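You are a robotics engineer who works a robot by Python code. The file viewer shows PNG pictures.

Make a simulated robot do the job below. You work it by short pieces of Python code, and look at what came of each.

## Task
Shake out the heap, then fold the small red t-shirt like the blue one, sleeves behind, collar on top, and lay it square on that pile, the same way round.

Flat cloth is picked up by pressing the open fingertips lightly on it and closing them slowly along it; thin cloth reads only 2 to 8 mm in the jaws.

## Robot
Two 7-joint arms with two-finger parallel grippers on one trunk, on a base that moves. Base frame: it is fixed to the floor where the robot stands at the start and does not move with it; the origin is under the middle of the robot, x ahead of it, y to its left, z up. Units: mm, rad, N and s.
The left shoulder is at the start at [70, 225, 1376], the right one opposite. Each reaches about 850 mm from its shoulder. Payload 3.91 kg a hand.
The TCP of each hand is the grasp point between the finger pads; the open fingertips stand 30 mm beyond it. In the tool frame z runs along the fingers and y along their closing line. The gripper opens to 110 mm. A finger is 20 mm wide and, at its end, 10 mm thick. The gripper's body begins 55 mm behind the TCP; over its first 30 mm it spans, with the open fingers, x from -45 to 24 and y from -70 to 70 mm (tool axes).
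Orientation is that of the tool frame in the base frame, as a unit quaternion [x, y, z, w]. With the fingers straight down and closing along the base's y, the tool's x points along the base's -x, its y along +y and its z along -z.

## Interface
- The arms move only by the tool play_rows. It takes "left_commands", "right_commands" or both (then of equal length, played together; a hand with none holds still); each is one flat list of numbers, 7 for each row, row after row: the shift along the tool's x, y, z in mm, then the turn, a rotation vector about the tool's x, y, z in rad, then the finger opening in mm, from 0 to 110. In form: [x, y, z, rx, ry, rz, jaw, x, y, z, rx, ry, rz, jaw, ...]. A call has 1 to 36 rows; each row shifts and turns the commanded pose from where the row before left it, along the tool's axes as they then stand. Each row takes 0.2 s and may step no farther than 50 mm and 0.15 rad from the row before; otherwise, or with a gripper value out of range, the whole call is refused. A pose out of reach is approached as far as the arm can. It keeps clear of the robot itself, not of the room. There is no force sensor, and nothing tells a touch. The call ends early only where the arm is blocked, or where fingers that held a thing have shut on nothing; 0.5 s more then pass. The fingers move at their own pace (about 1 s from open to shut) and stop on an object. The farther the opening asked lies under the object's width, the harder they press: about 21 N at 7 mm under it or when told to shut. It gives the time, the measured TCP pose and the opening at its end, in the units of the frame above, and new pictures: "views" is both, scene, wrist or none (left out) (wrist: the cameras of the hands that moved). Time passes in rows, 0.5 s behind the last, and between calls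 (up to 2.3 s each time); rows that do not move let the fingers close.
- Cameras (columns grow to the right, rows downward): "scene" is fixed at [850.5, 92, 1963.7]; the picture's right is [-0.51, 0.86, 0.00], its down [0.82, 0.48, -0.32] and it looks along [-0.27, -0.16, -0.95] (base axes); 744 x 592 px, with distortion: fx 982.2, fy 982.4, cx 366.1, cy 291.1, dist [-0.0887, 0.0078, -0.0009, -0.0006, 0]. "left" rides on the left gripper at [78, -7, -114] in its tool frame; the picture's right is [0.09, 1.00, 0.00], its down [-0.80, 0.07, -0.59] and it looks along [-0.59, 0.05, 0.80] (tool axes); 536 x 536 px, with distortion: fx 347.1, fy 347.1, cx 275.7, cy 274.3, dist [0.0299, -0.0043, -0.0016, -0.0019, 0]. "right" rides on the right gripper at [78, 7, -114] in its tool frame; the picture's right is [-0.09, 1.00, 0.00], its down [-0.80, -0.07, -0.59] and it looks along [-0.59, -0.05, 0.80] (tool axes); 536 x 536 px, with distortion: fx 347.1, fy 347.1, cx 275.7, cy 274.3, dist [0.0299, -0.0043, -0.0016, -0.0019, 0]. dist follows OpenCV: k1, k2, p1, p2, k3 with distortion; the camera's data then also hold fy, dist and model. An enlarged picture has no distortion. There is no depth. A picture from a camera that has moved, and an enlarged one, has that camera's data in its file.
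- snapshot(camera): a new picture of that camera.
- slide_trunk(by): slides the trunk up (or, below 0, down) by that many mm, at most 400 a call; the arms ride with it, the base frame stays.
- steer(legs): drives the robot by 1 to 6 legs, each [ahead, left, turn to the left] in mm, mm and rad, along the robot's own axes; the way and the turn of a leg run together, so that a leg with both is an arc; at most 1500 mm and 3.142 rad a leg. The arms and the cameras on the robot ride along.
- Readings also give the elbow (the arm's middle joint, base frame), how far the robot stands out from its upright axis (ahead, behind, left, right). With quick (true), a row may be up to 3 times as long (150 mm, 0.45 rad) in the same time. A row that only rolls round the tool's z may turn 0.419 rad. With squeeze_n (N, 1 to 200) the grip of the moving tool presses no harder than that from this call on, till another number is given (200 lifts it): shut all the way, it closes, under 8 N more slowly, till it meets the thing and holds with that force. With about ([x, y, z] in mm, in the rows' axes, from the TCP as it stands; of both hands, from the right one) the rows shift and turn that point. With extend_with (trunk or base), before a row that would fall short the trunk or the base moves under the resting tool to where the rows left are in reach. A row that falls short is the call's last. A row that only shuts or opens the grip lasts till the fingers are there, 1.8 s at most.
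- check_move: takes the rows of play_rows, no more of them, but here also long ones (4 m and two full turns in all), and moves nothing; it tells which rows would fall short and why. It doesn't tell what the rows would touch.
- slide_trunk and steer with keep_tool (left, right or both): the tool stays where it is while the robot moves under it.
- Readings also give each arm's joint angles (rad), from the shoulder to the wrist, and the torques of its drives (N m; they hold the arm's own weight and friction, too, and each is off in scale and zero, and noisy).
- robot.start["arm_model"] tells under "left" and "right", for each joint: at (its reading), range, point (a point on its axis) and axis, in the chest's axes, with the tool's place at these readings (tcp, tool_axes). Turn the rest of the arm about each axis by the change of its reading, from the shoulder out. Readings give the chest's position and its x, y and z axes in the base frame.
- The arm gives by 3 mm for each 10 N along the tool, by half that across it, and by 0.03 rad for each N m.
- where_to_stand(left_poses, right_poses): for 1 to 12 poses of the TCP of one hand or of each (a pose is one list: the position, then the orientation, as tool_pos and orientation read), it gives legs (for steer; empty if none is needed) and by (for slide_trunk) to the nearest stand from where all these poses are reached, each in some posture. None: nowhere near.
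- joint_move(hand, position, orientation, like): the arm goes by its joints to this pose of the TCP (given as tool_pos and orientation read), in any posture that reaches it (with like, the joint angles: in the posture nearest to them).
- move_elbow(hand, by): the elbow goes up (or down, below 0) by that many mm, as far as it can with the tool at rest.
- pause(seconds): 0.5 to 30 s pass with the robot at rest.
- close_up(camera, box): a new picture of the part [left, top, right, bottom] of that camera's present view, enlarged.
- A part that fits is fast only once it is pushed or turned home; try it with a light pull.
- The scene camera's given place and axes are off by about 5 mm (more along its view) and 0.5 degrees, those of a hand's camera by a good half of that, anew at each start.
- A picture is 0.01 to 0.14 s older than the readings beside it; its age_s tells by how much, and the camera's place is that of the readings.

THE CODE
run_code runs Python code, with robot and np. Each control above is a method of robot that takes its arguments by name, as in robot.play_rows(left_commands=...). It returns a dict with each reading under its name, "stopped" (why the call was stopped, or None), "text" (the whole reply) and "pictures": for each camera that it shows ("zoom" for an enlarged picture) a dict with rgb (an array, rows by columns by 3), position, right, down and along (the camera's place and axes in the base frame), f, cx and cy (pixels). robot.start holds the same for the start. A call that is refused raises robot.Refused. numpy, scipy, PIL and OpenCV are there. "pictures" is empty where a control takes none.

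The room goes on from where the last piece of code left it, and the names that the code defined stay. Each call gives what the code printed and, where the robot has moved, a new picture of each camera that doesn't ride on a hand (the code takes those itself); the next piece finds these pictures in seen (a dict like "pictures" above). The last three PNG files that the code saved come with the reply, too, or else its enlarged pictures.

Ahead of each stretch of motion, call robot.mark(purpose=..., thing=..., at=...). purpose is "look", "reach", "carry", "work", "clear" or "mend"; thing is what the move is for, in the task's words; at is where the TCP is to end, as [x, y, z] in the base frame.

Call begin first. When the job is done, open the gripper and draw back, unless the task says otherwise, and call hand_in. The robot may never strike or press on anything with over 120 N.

Request:
begin()

```text
The code runs in /workdir/runs/start0.
time: 0.0
left_tool_pos: [428.1, 116.5, 972.2]
left_orientation: [0.001, 1.0, 0.0, 0.0]
left_opening: 109.9
left_joint angles: [-0.01, -0.157, -0.101, 1.852, -0.517, -1.892, 0.593]
left_joint torques: [11.11, -4.92, -1.53, 7.06, 0.02, 0.01, 0.02]
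left_elbow: [87.0, 176.0, 1079.0]
right_tool_pos: [402.8, -186.5, 1061.0]
right_orientation: [0.0, 1.0, 0.001, 0.0]
right_opening: 109.9
right_joint angles: [1.709, 0.845, -1.908, 2.058, -1.321, -0.03, 2.766]
right_joint torques: [12.62, -1.3, 6.89, 0.23, 0.08, 0.08, -0.03]
right_elbow: [282.0, -437.0, 1398.0]
trunk travel left (down, up): [-871.0, 69.0]
robot x, y, heading: [-0.4, 3.3, -0.0]
stands out: [480.0, 260.0, 290.0, 510.0]
chest position: [4.7, -1.2, 1375.3]
chest axes: [[1.0, 0.0, -0.0034], [0.0, 1.0, 0.0009], [0.0034, -0.0009, 1.0]]
at 0 s; pictures: scene
```

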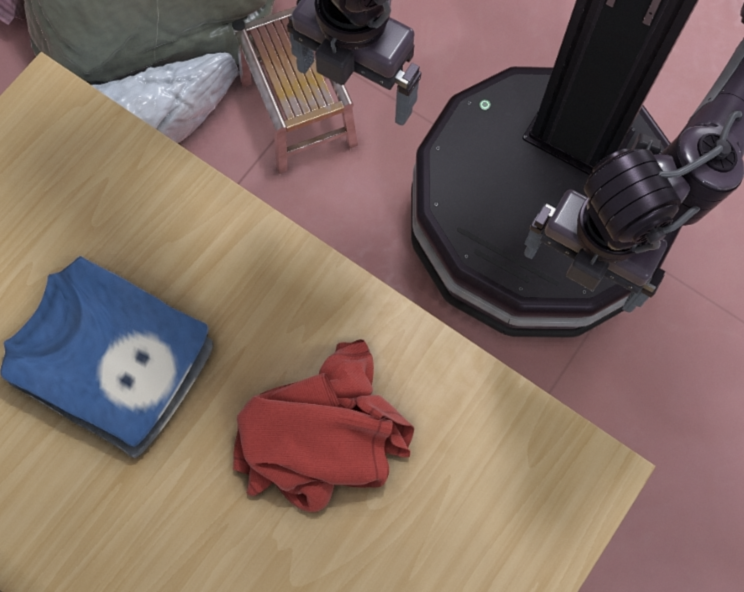

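```python
print(robot.start.keys())
print(robot.start['text'])
for k,v in robot.start['pictures'].items():
    print(k,{a:b for a,b in v.items() if a!='rgb'})
print(robot.start['arm_model'])
from PIL import Image
a=robot.close_up(camera='scene',box=[210,320,440,530])
b=robot.close_up(camera='scene',box=[0,240,230,470])
print(a['text'])
Image.fromarray(a['pictures']['zoom']['rgb']).save('a.png')
Image.fromarray(b['pictures']['zoom']['rgb']).save('b.png')
l=robot.snapshot(camera='left');r=robot.snapshot(camera='right')
Image.fromarray(np.hstack([l['pictures']['left']['rgb'],r['pictures']['right']['rgb']])).save('c.png')
```

```text
dict_keys(['stopped', 'text', 'time', 'left_tool_pos', 'left_orientation', 'left_opening', 'left_joint angles', 'left_joint torques', 'left_elbow', 'right_tool_pos', 'right_orientation', 'right_opening', 'right_joint angles', 'right_joint torques', 'right_elbow', 'trunk travel left (down, up)', 'robot x, y, heading', 'stands out', 'chest position', 'chest axes', 'pictures', 'arm_model'])
time: 0.0
left_tool_pos: [428.1, 116.5, 972.2]
left_orientation: [0.001, 1.0, 0.0, 0.0]
left_opening: 109.9
left_joint angles: [-0.01, -0.157, -0.101, 1.852, -0.517, -1.892, 0.593]
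left_joint torques: [11.11, -4.92, -1.53, 7.06, 0.02, 0.01, 0.02]
left_elbow: [87.0, 176.0, 1079.0]
right_tool_pos: [402.8, -186.5, 1061.0]
right_orientation: [0.0, 1.0, 0.001, 0.0]
right_opening: 109.9
right_joint angles: [1.709, 0.845, -1.908, 2.058, -1.321, -0.03, 2.766]
right_joint torques: [12.62, -1.3, 6.89, 0.23, 0.08, 0.08, -0.03]
right_elbow: [282.0, -437.0, 1398.0]
trunk travel left (down, up): [-871.0, 69.0]
robot x, y, heading: [-0.4, 3.3, -0.0]
stands out: [480.0, 260.0, 290.0, 510.0]
chest position: [4.7, -1.2, 1375.3]
chest axes: [[1.0, 0.0, -0.0034], [0.0, 1.0, 0.0009], [0.0034, -0.0009, 1.0]]
scene {'position': array([ 850.5,   92. , 1963.7]), 'right': array([-0.5087,  0.8609,  0.    ]), 'down': array([ 0.8166,  0.4825, -0.3168]), 'along': array([-0.2727, -0.1611, -0.9485]), 'f': 982.2, 'cx': 366.1, 'cy': 291.1, 'fy': 982.4, 'dist': array([-0.0887,  0.0078, -0.0009, -0.0006,  0.    ]), 'model': 'radial', 'age_s': 0.092}
right {'position': array([ 324.5, -180.3, 1174.9]), 'right': array([0.0896, 0.996 , 0.0024]), 'down': array([ 0.8008, -0.0735,  0.5944]), 'along': array([ 0.5923, -0.0514, -0.8041]), 'f': 347.1, 'cx': 275.7, 'cy': 274.3, 'fy': 347.1, 'dist': array([ 0.0299, -0.0043, -0.0016, -0.0019,  0.    ]), 'model': 'radial', 'age_s': 0.088}
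left {'position': array([ 349.2,  110. , 1085.3]), 'right': array([-0.0855,  0.9964,  0.0013]), 'down': array([0.8002, 0.0679, 0.5959]), 'along': array([ 0.5936,  0.0521, -0.803 ]), 'f': 347.1, 'cx': 275.7, 'cy': 274.3, 'fy': 347.1, 'dist': array([ 0.0299, -0.0043, -0.0016, -0.0019,  0.    ]), 'model': 'radial', 'age_s': 0.084}
{'left': {'at': [-0.011, -0.15673, -0.10193, 1.85179, -0.51679, -1.89246, 0.59376], 'range': [[-1.15192, 2.96706], [-0.40143, 2.56563], [-2.56563, 2.56563], [0.03491, 2.51327], [-1.46608, 1.46608], [-2.00713, 2.00713], [-3.00197, 3.00197]], 'point': [[65.3, 156.2, 0.3], [65.3, 226.2, 0.2], [64.7, 212.1, -88.7], [83.0, 177.1, -295.9], [361.4, 158.4, -234.4], [420.1, 118.6, -210.2], [420.5, 118.5, -265.2]], 'axis': [[0.0, -1.0, 0.0009], [1.0, 0.0, -0.0075], [0.0075, 0.157, 0.9876], [-0.1006, -0.9825, 0.1569], [-0.2688, 0.1787, 0.9465], [-0.5607, -0.828, -0.0029], [-0.0074, 0.0015, 1.0]], 'slides': [False, False, False, False, False, False, False], 'tcp': [421.5, 118.3, -400.2], 'tool_axes': [[-1.0, 0.0016, -0.0074], [0.0016, 1.0, -0.0015], [0.0074, -0.0015, -1.0]]}, 'right': {'at': [1.7092, 0.84404, -1.90799, 2.05809, -1.32069, -0.02915, 2.76652], 'range': [[-1.15192, 2.96706], [-0.40143, 2.56563], [-2.56563, 2.56563], [0.03491, 2.51327], [-1.46608, 1.46608], [-2.00713, 2.00713], [-3.00197, 3.00197]], 'point': [[65.3, -153.8, 0.6], [65.3, -223.8, 0.6], [124.5, -291.0, 9.1], [277.5, -435.4, 24.4], [396.0, -185.2, -46.2], [394.4, -184.4, -121.1], [394.8, -184.5, -176.1]], 'axis': [[0.0, -1.0, 0.0009], [0.1414, -0.0009, -0.99], [0.6577, -0.7473, 0.0946], [0.1113, 0.2207, 0.969], [0.93, -0.3669, -0.0233], [0.367, 0.9302, 0.0015], [0.0061, -0.0008, -1.0]], 'slides': [False, False, False, False, False, False, False], 'tcp': [395.6, -184.6, -311.1], 'tool_axes':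 [[-1.0, 0.0007, -0.0061], [0.0007, 1.0, -0.0008], [0.0061, -0.0008, -1.0]]}}
2.78 times; it has an f, cx and cy of its own
at 0 s; pictures: a.png, b.png, c.png
```

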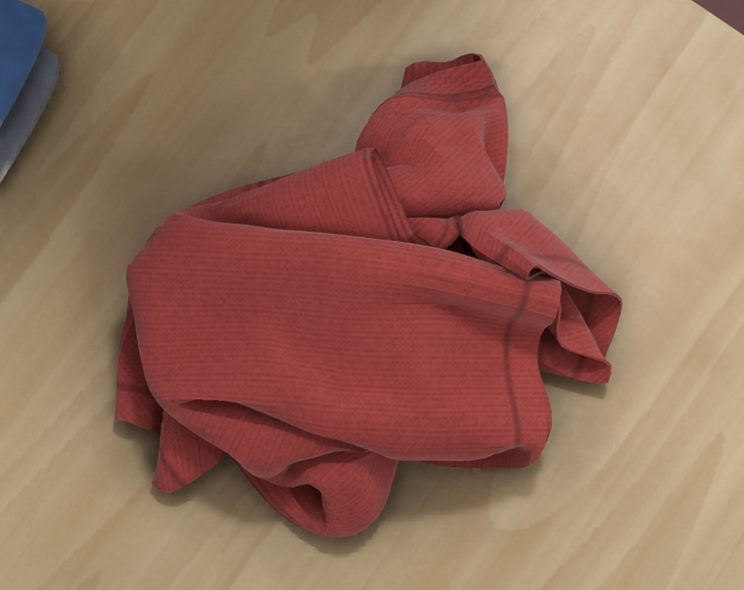

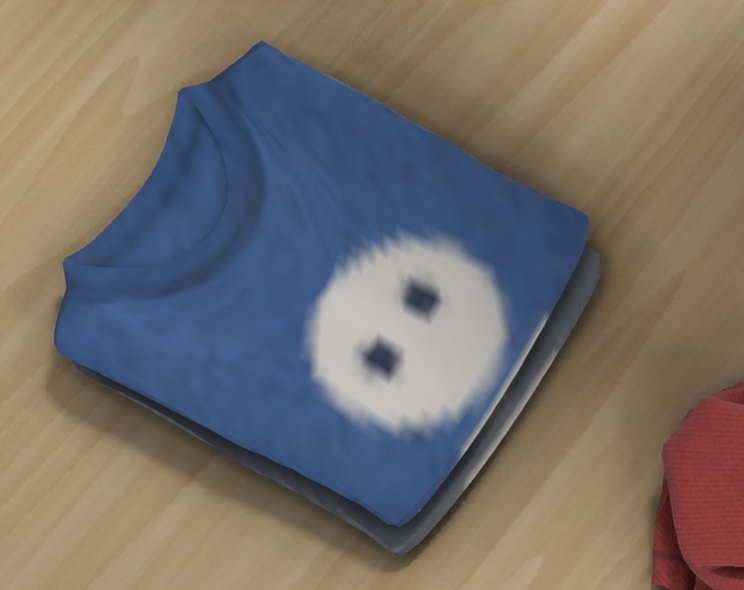

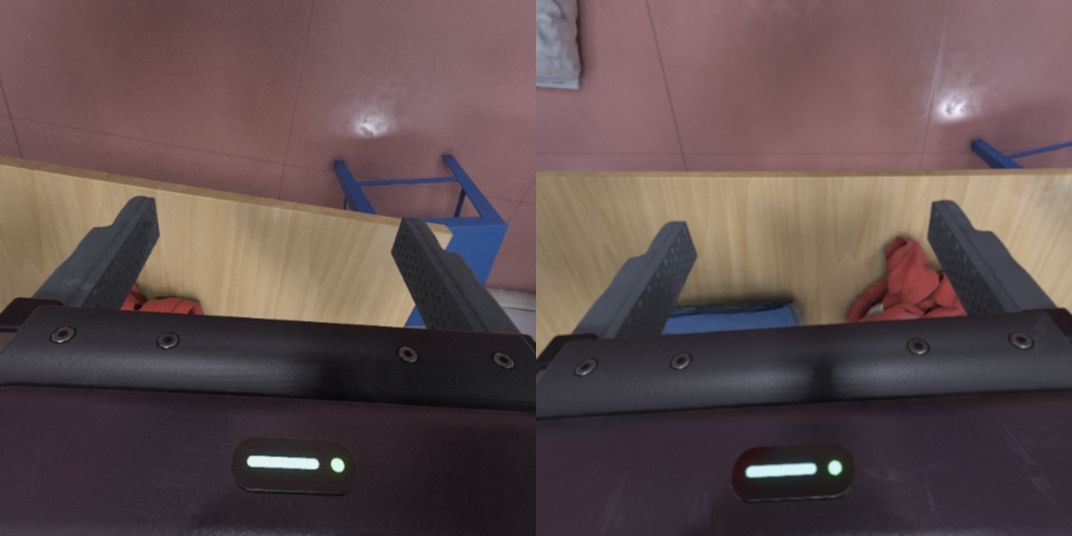

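```python
import cv2
from scipy.spatial.transform import Rotation as R
def ray(p,uv):
    uv=np.array(uv,float).reshape(-1,1,2)
    K=np.array([[p['f'],0,p['cx']],[0,p.get('fy',p['f']),p['cy']],[0,0,1]])
    d=p.get('dist',None)
    d=np.zeros(5) if d is None else np.array(d,float)
    n=cv2.undistortPointsIter(uv,K,d,None,None,(3,50,1e-9)).reshape(-1,2)
    v=n[:,:1]*np.array(p['right'])+n[:,1:]*np.array(p['down'])+np.array(p['along'])
    return v/np.linalg.norm(v,axis=1,keepdims=True)
def onz(p,uv,z):
    v=ray(p,uv);o=np.array(p['position'])
    return o+v*((z-o[2])/v[:,2:])
def proj(p,X):
    X=np.array(X,float).reshape(-1,3)-np.array(p['position'])
    c=np.stack([X@np.array(p['right']),X@np.array(p['down']),X@np.array(p['along'])],1)
    x=c[:,0]/c[:,2];y=c[:,1]/c[:,2]
    d=p.get('dist',None)
    k1,k2,p1,p2,k3=np.zeros(5) if d is None else d
    r2=x*x+y*y;g=1+k1*r2+k2*r2**2+k3*r2**3
    xd=x*g+2*p1*x*y+p2*(r2+2*x*x);yd=y*g+p1*(r2+2*y*y)+2*p2*x*y
    return np.stack([p['f']*xd+p['cx'],p.get('fy',p['f'])*yd+p['cy']],1)
def tri(*obs):
    A=np.zeros((3,3));b=np.zeros(3)
    L=[]
    for p,uv in obs:
        v=ray(p,uv)[0];M=np.eye(3)-np.outer(v,v);A+=M;b+=M@np.array(p['position']);L.append((M,np.array(p['position'])))
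    X=np.linalg.solve(A,b)
    return X,[np.linalg.norm(M@(X-o)) for M,o in L]
S0=robot.start['pictures']['scene'];L0=l['pictures']['left'];R0=r['pictures']['right']
print(tri((S0,(655,466)),(L0,(452,231))))
print(tri((S0,(352,341)),(R0,(901-536,237))))
print(tri((S0,(208,325)),(R0,(792-536,310))))
c1=robot.close_up(camera='left',box=[400,180,500,280])['pictures']['zoom']
c2=robot.close_up(camera='scene',box=[610,420,700,510])['pictures']['zoom']
c3=robot.close_up(camera='right',box=[110,160,450,360])['pictures']['zoom']
Image.fromarray(c1['rgb']).save('a.png');Image.fromarray(c2['rgb']).save('b.png');Image.fromarray(c3['rgb']).save('c.png')
print({k:v for k,v in c2.items() if k!='rgb'})
```

```text
(array([517.80217922, 311.65763107, 759.40974318]), [np.float64(1.886637758329545), np.float64(1.8866377583295297)])
(array([571.98690172, -86.83324984, 773.60985331]), [np.float64(5.421975905822306), np.float64(5.421975905822298)])
(array([ 654.88036224, -242.58641455,  810.5162306 ]), [np.float64(5.690759188842445), np.float64(5.690759188842453)])
{'position': array([ 850.5,   92. , 1963.7]), 'right': array([-0.5087,  0.8609,  0.    ]), 'down': array([ 0.8166,  0.4825, -0.3168]), 'along': array([-0.2727, -0.1611, -0.9485]), 'f': 6260.5, 'cx': -1493.0, 'cy': -828.4, 'age_s': 0.092}
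at 0 s; pictures: a.png, b.png, c.png
```

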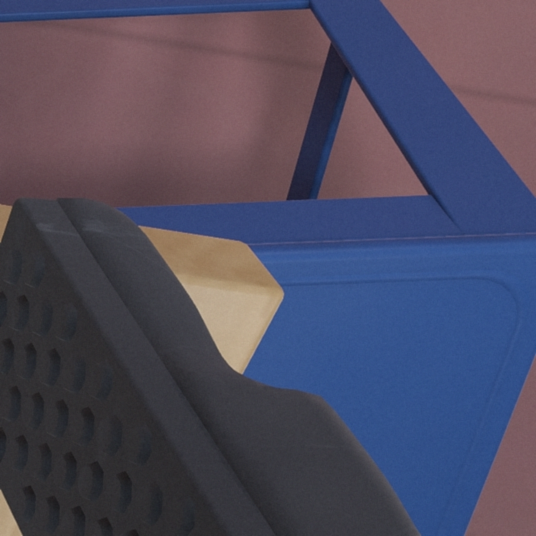

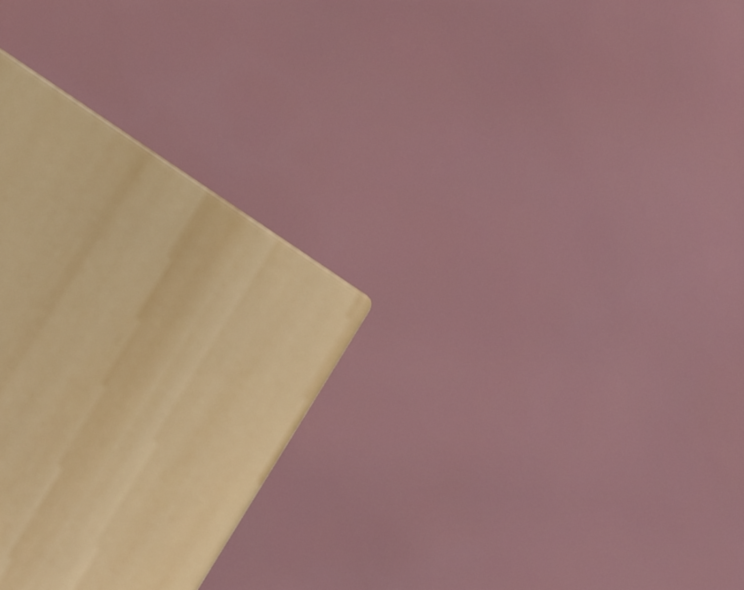

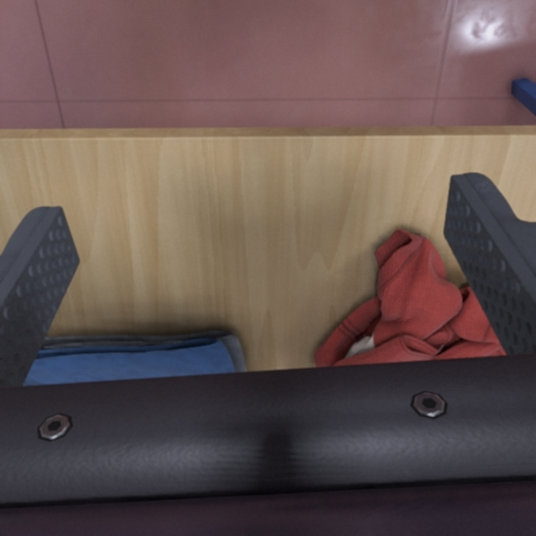

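```python
print(tri((c2,(373,302)),(c1,(284,293))))
def ortho(p,z,x0=450,x1=1150,y0=-700,y1=400,s=1.0,grid=True,step=50):
    # picture: up = +x , left = +y
    xs=np.arange(x1,x0,-1/s);ys=np.arange(y1,y0,-1/s)
    XX,YY=np.meshgrid(xs,ys,indexing='ij')
    uv=proj(p,np.stack([XX.ravel(),YY.ravel(),np.full(XX.size,z)],1)).astype(np.float32)
    im=cv2.remap(np.ascontiguousarray(p['rgb']),uv[:,0].reshape(XX.shape),uv[:,1].reshape(XX.shape),cv2.INTER_CUBIC)
    if grid:
        ov=im.copy()
        for x in range(int(np.ceil(x0/step))*step,int(x1),step):
            r_=int((x1-x)*s);cv2.line(ov,(0,r_),(im.shape[1],r_),(255,255,255),1)
        for y in range(int(np.ceil(y0/step))*step,int(y1),step):
            c_=int((y1-y)*s);cv2.line(ov,(c_,0),(c_,im.shape[0]),(255,255,255),1)
        im=cv2.addWeighted(im,0.8,ov,0.2,0)
        for x in range(int(np.ceil(x0/step))*step,int(x1),step):
            cv2.putText(im,str(x),(2,int((x1-x)*s)-2),0,0.4,(255,255,0),1)
        for y in range(int(np.ceil(y0/step))*step,int(y1),step):
            cv2.putText(im,str(y),(int((y1-y)*s)+2,12),0,0.4,(255,255,0),1)
    return im
Image.fromarray(ortho(S0,760,400,1250,-800,450)).save('a.png')
print(onz(S0,[(655,466),(42,53),(580,590),(0,95),(0,565),(25,591)],760))
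print(onz(R0,[(10,178),(200,178),(400,176),(530,174)],760))
print(onz(L0,[(5,165),(100,178),(250,198),(380,218)],760))
```

```text
(array([519.39927631, 311.26873885, 764.37229505]), [np.float64(1.6772540048802023), np.float64(1.6772540048803166)])
[[ 518.99651766  309.8756716   760.        ]
 [ 431.43787318 -692.8943234   760.        ]
 [ 697.37787709  296.64521796  760.        ]
 [ 516.20355079 -703.69996533  760.        ]
 [1027.86869568 -314.74992603  760.        ]
 [1036.4886105  -270.74122111  760.        ]]
[[ 456.84412692 -513.78482689  760.        ]
 [ 475.30540552 -286.09586765  760.        ]
 [ 495.06946438  -41.6175049   760.        ]
 [ 508.13288861  114.40822495  760.        ]]
[[ 485.3398019  -129.87885499  760.        ]
 [ 489.64037492  -46.22255733  760.        ]
 [ 497.10334788   97.3644986   760.        ]
 [ 507.95359076  233.01586206  760.        ]]
at 0 s; pictures: a.png
```

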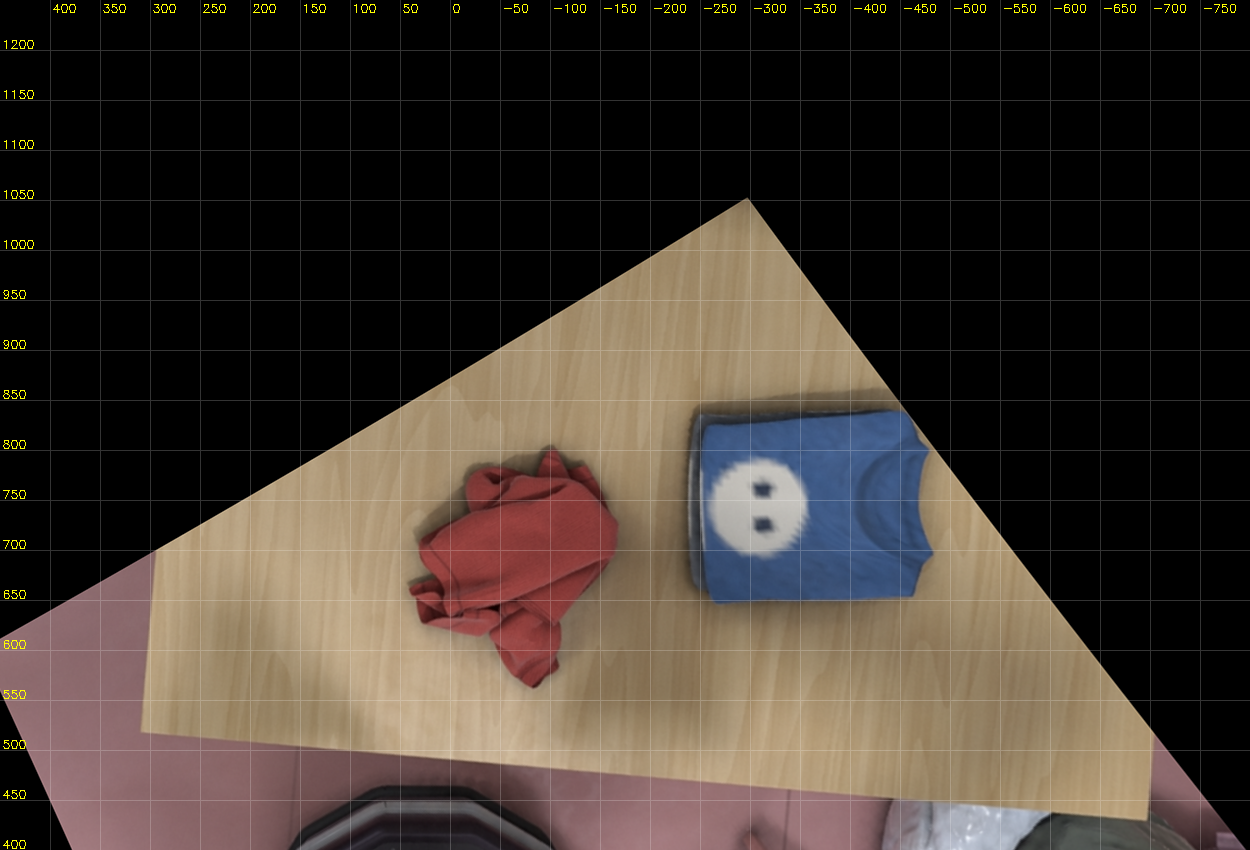

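```python
Z=[]
for n,box in zip('abc',[[300,330,425,430],[320,400,445,500],[222,420,347,520]]):
    z=robot.close_up(camera='scene',box=box)['pictures']['zoom'];Z.append(z)
    im=z['rgb'].astype(float)
    im=np.clip((im/255)**0.8*300,0,255).astype(np.uint8)
    Image.fromarray(im).resize((1116,888),Image.LANCZOS).save(n+'.png')
```

```text
at 0 s; pictures: a.png, b.png, c.png
```

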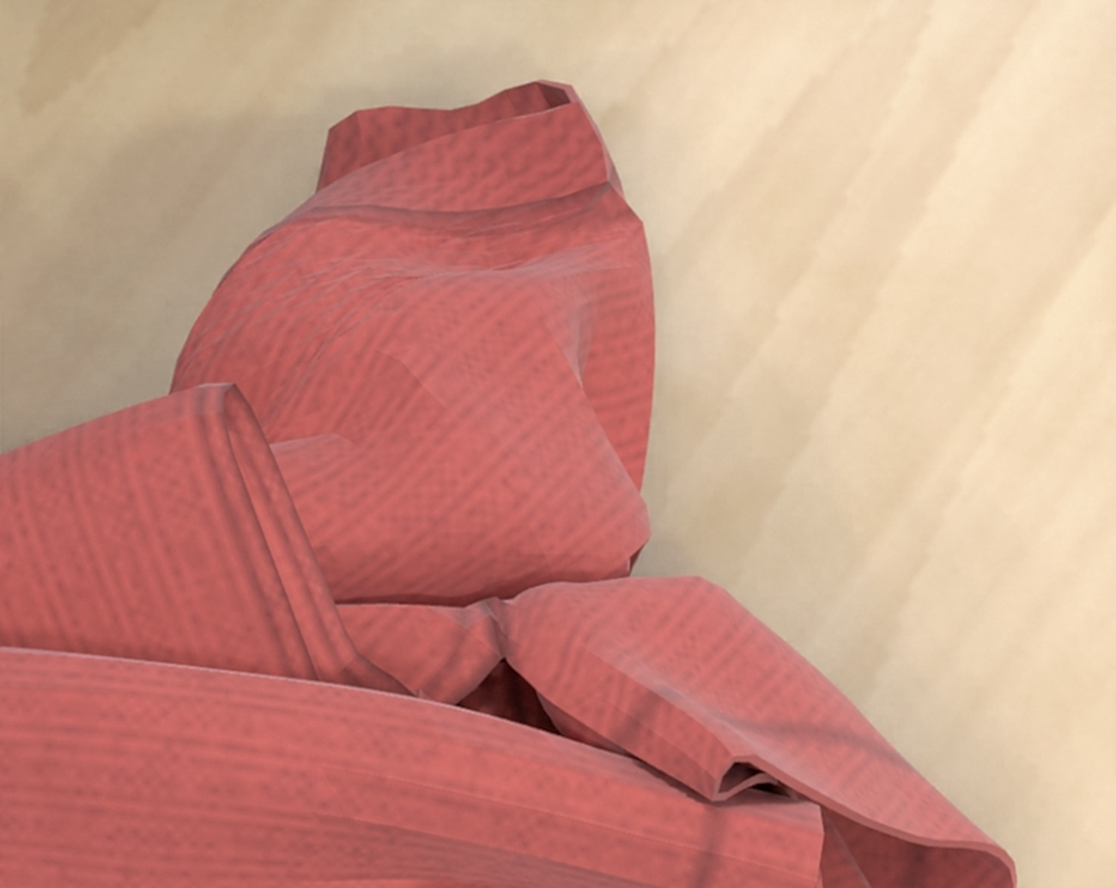

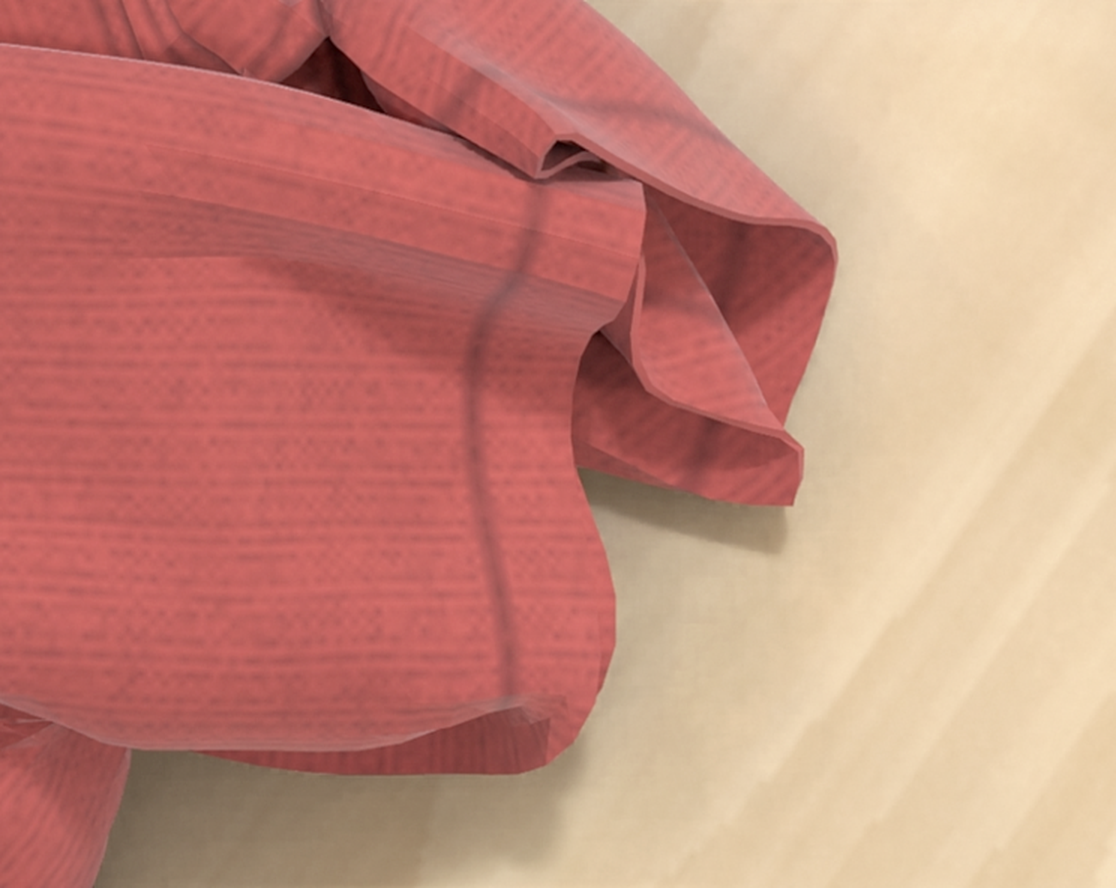

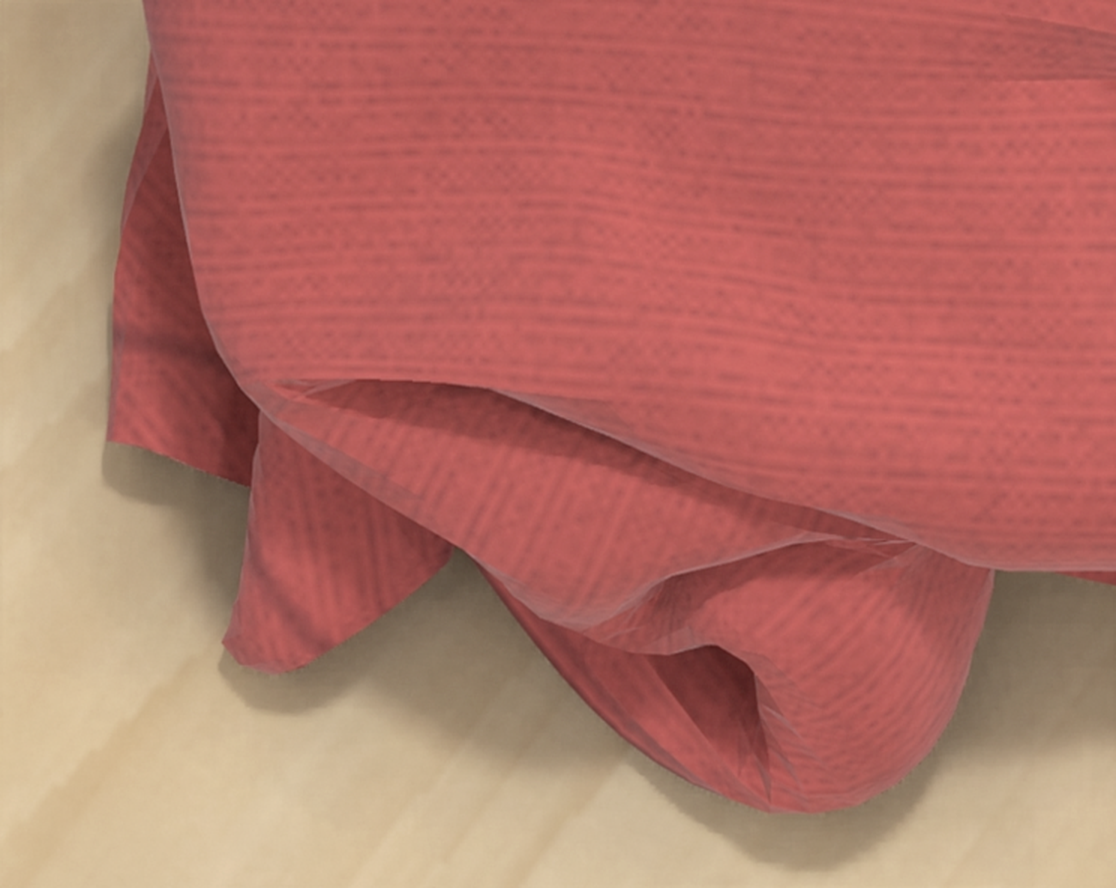

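```python
print('stool feet',onz(S0,[(283,170),(353,146),(245,87)],0))
print('white bag',onz(S0,[(237,65),(180,140)],50))
print('base rim',onz(S0,[(418,160),(415,200),(440,265),(480,300),(520,312),(570,308),(510,68),(455,97)],200))
print('column',onz(S0,[(525,137),(590,172)],200))
print('blue stool',onz(L0,[(338,163),(447,157)],0))
print('piece',onz(Z[0],[(570/1.5,90/1.5),(610/1.5,190/1.5),(640/1.5,550/1.5),(560/1.5,420/1.5)],785))
print(tri((Z[0],(545/1.5,85/1.5)),(c3,(398,230))), tri((Z[0],(650/1.5,525/1.5)),(c3,(461,292))))
z=robot.close_up(camera='right',box=[300,225,430,335])['pictures']['zoom']
im=np.clip((z['rgb']/255)**0.8*300,0,255).astype(np.uint8)
Image.fromarray(im).resize((1072,1072),Image.LANCZOS).save('a.png');ZR=z
q=[0,1,0,0]
print(robot.where_to_stand(left_poses=[[600,100,794]+q,[900,100,794]+q,[820,-440,840]+q,[700,100,1300]+q],right_poses=[[600,-100,794]+q,[900,-100,794]+q,[660,-440,840]+q,[700,-100,1300]+q])['text'])
```

```text
stool feet [[ 1.37027757e+02 -5.42017636e+02  0.00000000e+00]
 [ 8.27853558e+00 -4.39337444e+02 -2.27373675e-13]
 [ 4.59022189e+00 -7.27847424e+02 -2.27373675e-13]]
white bag [[ -11.98316028 -753.16240258   50.        ]
 [ 207.96908291 -757.92151157   50.        ]]
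base rim [[  54.89161785 -258.36212048  200.        ]
 [ 133.13189589 -220.73658945  200.        ]
 [ 226.3102823  -112.69884099  200.        ]
 [ 249.19415936  -13.18798745  200.        ]
 [ 231.66304938   63.27011309  200.        ]
 [ 176.40403357  141.43595695  200.        ]
 [-225.06096713 -198.6282287   200.        ]
 [-107.12461739 -263.52649207  200.        ]]
column [[-99.46619429 -98.73124076 200.        ]
 [-97.23729385  48.48371723 200.        ]]
blue stool [[702.22114831 338.19428722   0.        ]
 [657.17606317 670.5667305    0.        ]]
piece [[568.50571737 -77.78039757 785.        ]
 [578.18771208 -65.51835922 785.        ]
 [620.48623615 -35.73970575 785.        ]
 [610.24566349 -54.6969718  785.        ]]
(array([567.50882634, -84.16331089, 773.53677237]), [np.float64(1.4083643348920807), np.float64(1.4083643348921073)]) (array([619.30214169, -34.57810517, 798.65214537]), [np.float64(0.30633961225975503), np.float64(0.3063396122598034)])
legs: None
by: None
at 0 s; pictures: scene, a.png
```

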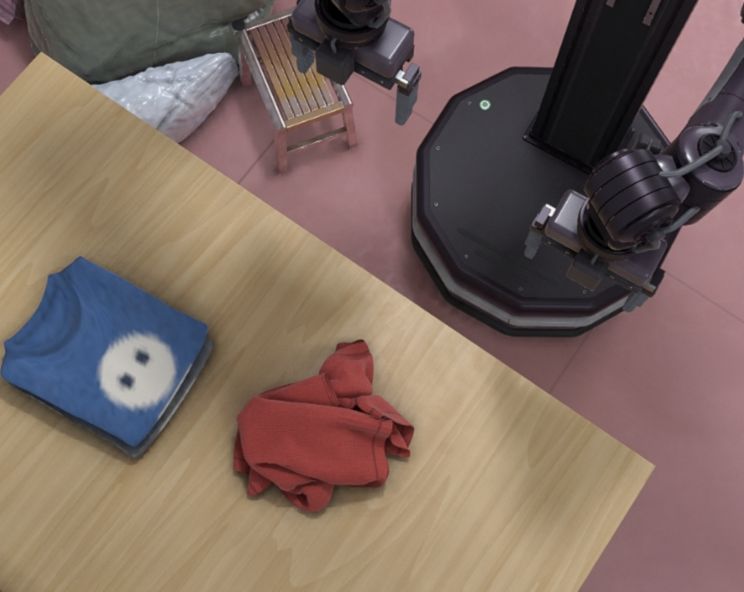

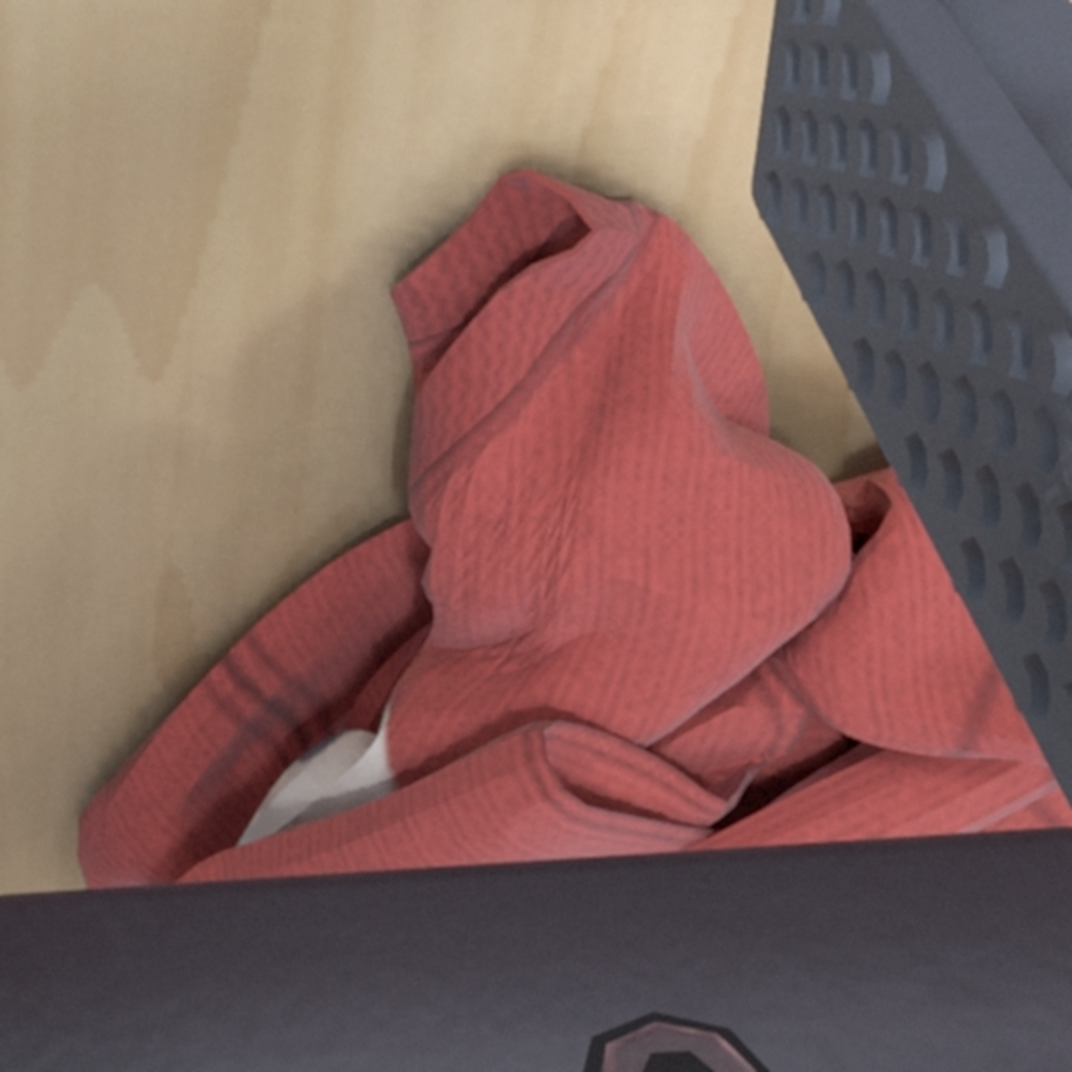

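```python
from scipy.spatial.transform import Slerp
from scipy.interpolate import PchipInterpolator
ST=dict(robot.start); CMD={}
def sync(r,hands=('left','right')):
    global ST
    ST=r
    for h in hands:
        CMD[h]=[np.array(r[h+'_tool_pos'],float),R.from_quat(r[h+'_orientation']),CMD[h][2] if h in CMD else 110.]
sync(robot.start)
DOWN=R.from_quat([0,1,0,0])
def ori(yaw,tilt=0,toward=0):
    # fingers down, turned by yaw (deg); then fingers lean by tilt so that they point toward azimuth 'toward'
    t=np.radians(toward);ax=np.array([np.sin(t),-np.cos(t),0])
    return R.from_rotvec(ax*np.radians(tilt))*R.from_euler('z',yaw,degrees=True)*DOWN
def path(h,wps,start=None):
    # wps: (row index, pos, rot, jaw) ; smooth through them
    s=CMD[h] if start is None else start
    T=[0]+[w[0] for w in wps];P=[s[0]];Q=[s[1]];J=[s[2]]
    for w in wps:
        P.append(P[-1] if w[1] is None else np.array(w[1],float));Q.append(Q[-1] if w[2] is None else w[2]);J.append(J[-1] if w[3] is None else w[3])
    t=np.arange(1,T[-1]+1)
    p=PchipInterpolator(T,np.array(P))(t);q=Slerp(T,R.concatenate(Q))(t);j=np.interp(t,T,J)
    return [[p[i],q[i],float(j[i])] for i in range(len(t))]
def rows(h,poses):
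    p,q,_=CMD[h];out=[]
    for P,Q,J in poses:
        out+=list(q.inv().apply(P-p))+list((q.inv()*Q).as_rotvec())+[J];p,q=P,Q
    return [float(x) for x in out]
def brief(r):
    print('t',r['time'],'stopped',r['stopped'],'base',r['robot x, y, heading'],'chest z',r['chest position'][2])
    for h in('left','right'):
        print(h,r[h+'_tool_pos'],'err',np.round(np.array(r[h+'_tool_pos'])-CMD[h][0],1),'rot err %.3f'%(R.from_quat(r[h+'_orientation'])*CMD[h][1].inv()).magnitude(),'open',r[h+'_opening'],'elbow',r[h+'_elbow'],'q',r[h+'_joint angles'])
def mk(L,Rr):
    kw={}
    n=max(len(L or []),len(Rr or []))
    for h,x in(('left',L),('right',Rr)):
        if x: kw[h+'_commands']=rows(h,x+[x[-1]]*(n-len(x)))
    return kw
def check(L=None,Rr=None):
    kw=mk(L,Rr)
    for k,v in kw.items():
        a=np.array(v).reshape(-1,7);print(k,len(a),'max step %.1f turn %.3f'%(np.linalg.norm(a[:,:3],axis=1).max(),np.linalg.norm(a[:,3:6],axis=1).max()))
    r=robot.check_move(**kw);print(r['text']);return r
def play(L=None,Rr=None,**k):
    global ST
    r=robot.play_rows(**mk(L,Rr),**k)
    for h,x in(('left',L),('right',Rr)):
        if x: CMD[h]=list(x[-1])
    ST=r;brief(r)
    if r['stopped']: print(r['text']);sync(r)
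    return r
def snap(c): return robot.snapshot(camera=c)['pictures'][c]
def zoom(c,box): return robot.close_up(camera=c,box=[int(b) for b in box])['pictures']['zoom']
def save(n,im,s=1,g=False):
    im=im['rgb'] if isinstance(im,dict) else im
    if g: im=np.clip((im/255)**0.8*290,0,255).astype(np.uint8)
    I=Image.fromarray(im)
    if s!=1:I=I.resize((int(I.width*s),int(I.height*s)),Image.LANCZOS)
    I.save(n+'.png')
# reference pictures of the pile before anything is in the way
PILE0=zoom('scene',[0,240,230,470])
save('c',zoom('scene',[0,492,125,592]))
robot.mark(purpose='reach',thing='red t-shirt heap',at=[683,-190,1061])
r=robot.steer(legs=[[280,-10,0]]);sync(r);brief(r)
L1=snap('left');R1=snap('right');save('a',np.hstack([L1['rgb'],R1['rgb']]),1.3)
```

```text
t 2.5 stopped None base [276.0, -12.1, -0.006] chest z 1375.3
left [699.9, 104.1, 972.9] err [0. 0. 0.] rot err 0.000 open 109.9 elbow [361.0, 165.0, 1079.0] q [-0.012, -0.157, -0.105, 1.854, -0.517, -1.894, 0.595]
right [673.4, -198.2, 1062.4] err [0. 0. 0.] rot err 0.000 open 109.9 elbow [554.0, -449.0, 1399.0] q [1.71, 0.846, -1.906, 2.061, -1.321, -0.028, 2.768]
at 3 s; pictures: scene, c.png, a.png
```

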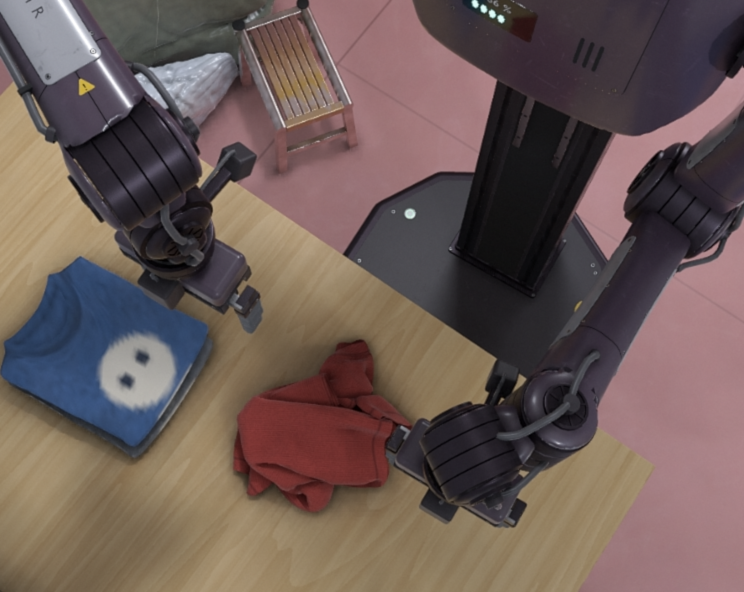

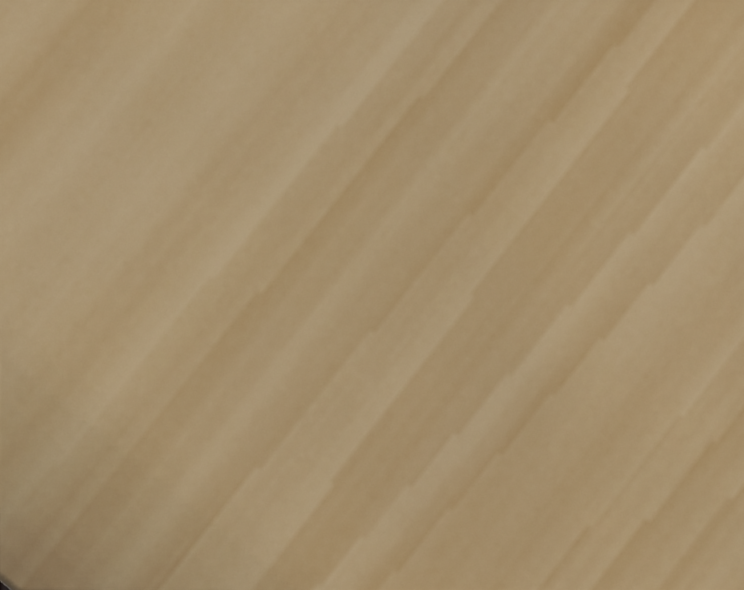

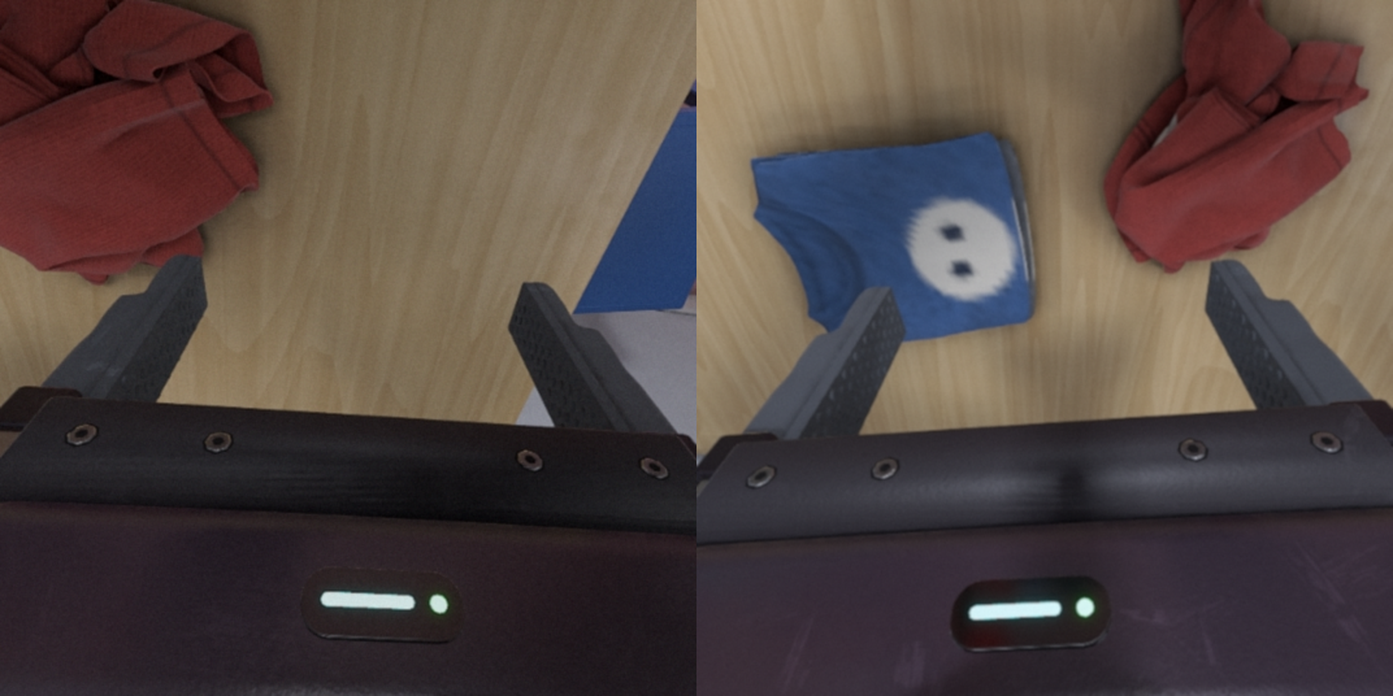

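```python
print(onz(S0,[(1,590)],764))
PR=zoom('right',[30,80,280,280]);save('a',PR,2)
def shift(pa,pb,z,box):
    A=cv2.cvtColor(ortho(pa,z,*box,grid=False),cv2.COLOR_RGB2GRAY).astype(np.float32);B=cv2.cvtColor(ortho(pb,z,*box,grid=False),cv2.COLOR_RGB2GRAY).astype(np.float32)
    f=lambda I:cv2.GaussianBlur(I,(0,0),1.2)-cv2.GaussianBlur(I,(0,0),8)
    A=f(A);B=f(B);m=15
    c=cv2.matchTemplate(A,B[m:-m,m:-m],cv2.TM_CCOEFF_NORMED);i=np.unravel_index(c.argmax(),c.shape)
    return (int(i[0]-m),int(i[1]-m)),round(float(c.max()),2)
for z in (755,760,765,770,775):
    print(z,'R0-R1',shift(R0,R1,z,(540,640,-330,-150)),'S-R1',shift(S0,R1,z,(540,640,-330,-150)),'S-L1',shift(S0,L1,z,(610,760,70,200)),'L0-L1',shift(L0,L1,z,(560,680,60,200)),'S-L0',shift(S0,L0,z,(520,680,60,200)),'S-R0',shift(S0,R0,z,(500,630,-330,-150)))
HZ=zoom('right',[310,0,530,220]);save('b',HZ,2,True)
```

```text
[[1050.26419495 -295.04642549  764.        ]]
755 R0-R1 ((-1, 1), 0.09) S-R1 ((15, 7), 0.09) S-L1 ((5, 8), 0.91) L0-L1 ((13, -2), 0.06) S-L0 ((8, 8), 0.29) S-R0 ((12, 6), 0.93)
760 R0-R1 ((3, 2), 0.09) S-R1 ((14, 7), 0.09) S-L1 ((3, 8), 0.89) L0-L1 ((15, -2), 0.05) S-L0 ((3, 8), 0.21) S-R0 ((8, 6), 0.93)
765 R0-R1 ((6, 1), 0.1) S-R1 ((13, 6), 0.1) S-L1 ((3, 7), 0.86) L0-L1 ((15, -2), 0.04) S-L0 ((-2, 8), 0.17) S-R0 ((6, 5), 0.91)
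770 R0-R1 ((9, 1), 0.11) S-R1 ((13, 6), 0.11) S-L1 ((0, 7), 0.83) L0-L1 ((-15, 0), 0.06) S-L0 ((-8, 8), 0.15) S-R0 ((1, 5), 0.88)
775 R0-R1 ((12, 1), 0.11) S-R1 ((12, 5), 0.12) S-L1 ((-3, 7), 0.78) L0-L1 ((-15, 0), 0.13) S-L0 ((-13, 7), 0.13) S-R0 ((1, 4), 0.84)
at 3 s; pictures: a.png, b.png
```

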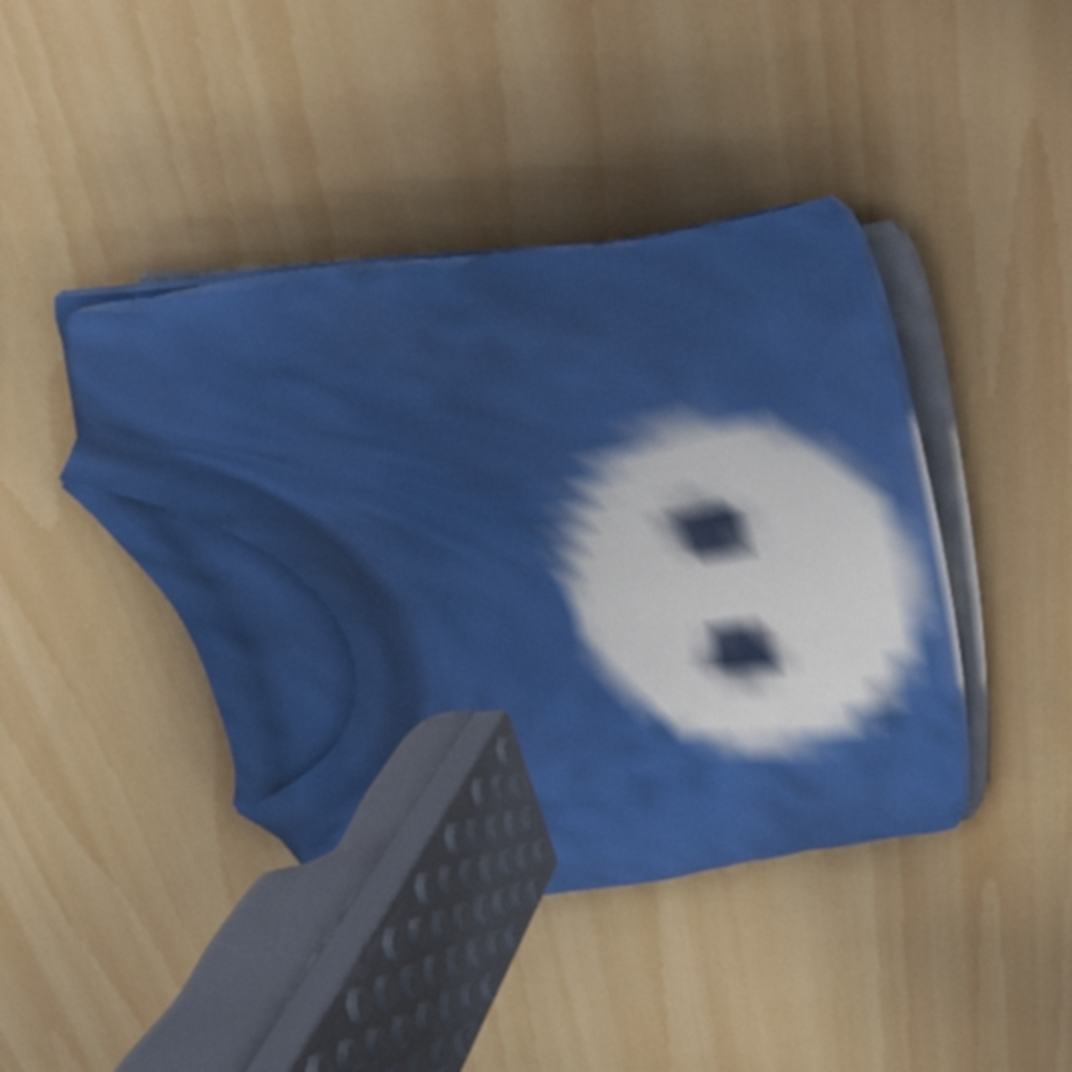

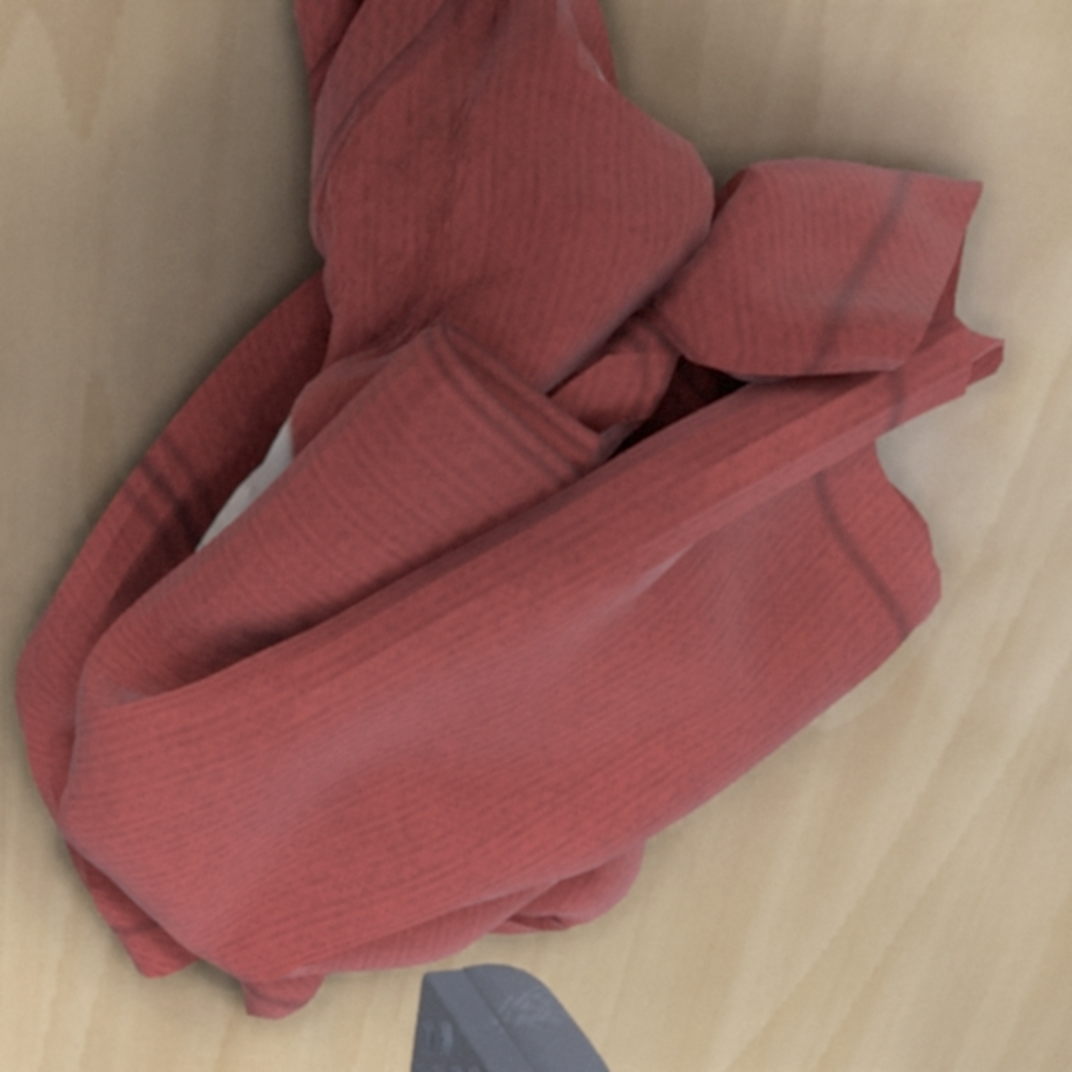

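```python
OFF=np.array([3,7,0.])
def fix(p):
    p=dict(p);p['position']=np.array(p['position'])+OFF;return p
P0=fix(PILE0)
for n,a,b in [('eye1',(421,298),(712,527)),('eye2',(381,358),(742,652)),('collar near',(181,90),(62,482)),('collar far',(64,262),(236,806)),('near fold corner',(587,214),(842,200)),('far fold corner',(403,526),(965,820)),('near sh',(263,42),(57,294))]:
    print(n,tri((P0,a),(PR,np.array(b)/2)))
print('bump',tri((fix(Z[0]),(650/1.5,525/1.5)),(ZR,(848/2,540/2)),(HZ,(710/2,190/2))))
print('collar seam',tri((fix(Z[0]),(615/1.5,187/1.5)),(ZR,(648/2,212/2))))
print('dimple',tri((fix(Z[0]),(578/1.5,375/1.5)),(ZR,(730/2,425/2)),(HZ,(605/2,78/2))))
print('armhole',tri((fix(Z[0]),(500/1.5,600/1.5)),(ZR,(778/2,655/2)),(HZ,(650/2,305/2))))
print('side seam',tri((fix(Z[0]),(225/1.5,388/1.5)),(ZR,(548/2,728/2)),(HZ,(443/2,325/2))))
print('sleeve tip',tri((fix(Z[1]),(832/1.5,245/1.5)),(HZ,(981/2,183/2))))
H0=fix(a['pictures']['zoom']) if isinstance(a,dict) else None
save('a',ortho(fix(Z[0]),790,540,700,-150,50,s=5,step=20),1,True)
```

```text
eye1 (array([ 732.33719759, -291.32138968,  800.73272815]), [np.float64(0.20111127004343274), np.float64(0.20111127004335963)])
eye2 (array([ 766.65835123, -290.53483584,  802.40063564]), [np.float64(0.006895236374879888), np.float64(0.006895236374803929)])
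collar near (array([ 705.63578011, -454.56817175,  798.20129981]), [np.float64(1.5584076088603394), np.float64(1.558407608860019)])
collar far (array([ 805.65739445, -453.58218818,  792.70452398]), [np.float64(1.1014101610487501), np.float64(1.101410161048666)])
near fold corner (array([ 657.99182966, -243.01444585,  810.70104536]), [np.float64(0.07372813824997979), np.float64(0.07372813825004991)])
far fold corner (array([ 827.5867913 , -237.41483357,  797.86790451]), [np.float64(0.7383447706518834), np.float64(0.7383447706518786)])
near sh (array([ 663.25176179, -436.96547014,  793.25376237]), [np.float64(1.3191388575711318), np.float64(1.3191388575712464)])
bump (array([626.40782591, -30.88616066, 799.86384668]), [np.float64(4.8756792437358465), np.float64(2.34393519095216), np.float64(3.0187345409247293)])
collar seam (array([577.95998146, -61.48915473, 771.08144353]), [np.float64(1.6666878369155416), np.float64(1.666687836915672)])
dimple (array([609.35467269, -49.91331262, 789.27767564]), [np.float64(2.5951519975520885), np.float64(1.4508138856117936), np.float64(1.6087498689690978)])
armhole (array([645.00854119, -41.77835897, 805.84591175]), [np.float64(3.0210041035002853), np.float64(2.4274938116362805), np.float64(0.9640465152195582)])
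side seam (array([641.85327796, -85.27155585, 824.2531448 ]), [np.float64(1.9416805560976442), np.float64(0.9890033650260084), np.float64(1.3118514133250674)])
sleeve tip (array([634.24045926,  35.71708096, 768.41533432]), [np.float64(1.9089762538501875), np.float64(1.908976253850287)])
at 3 s; pictures: a.png
```

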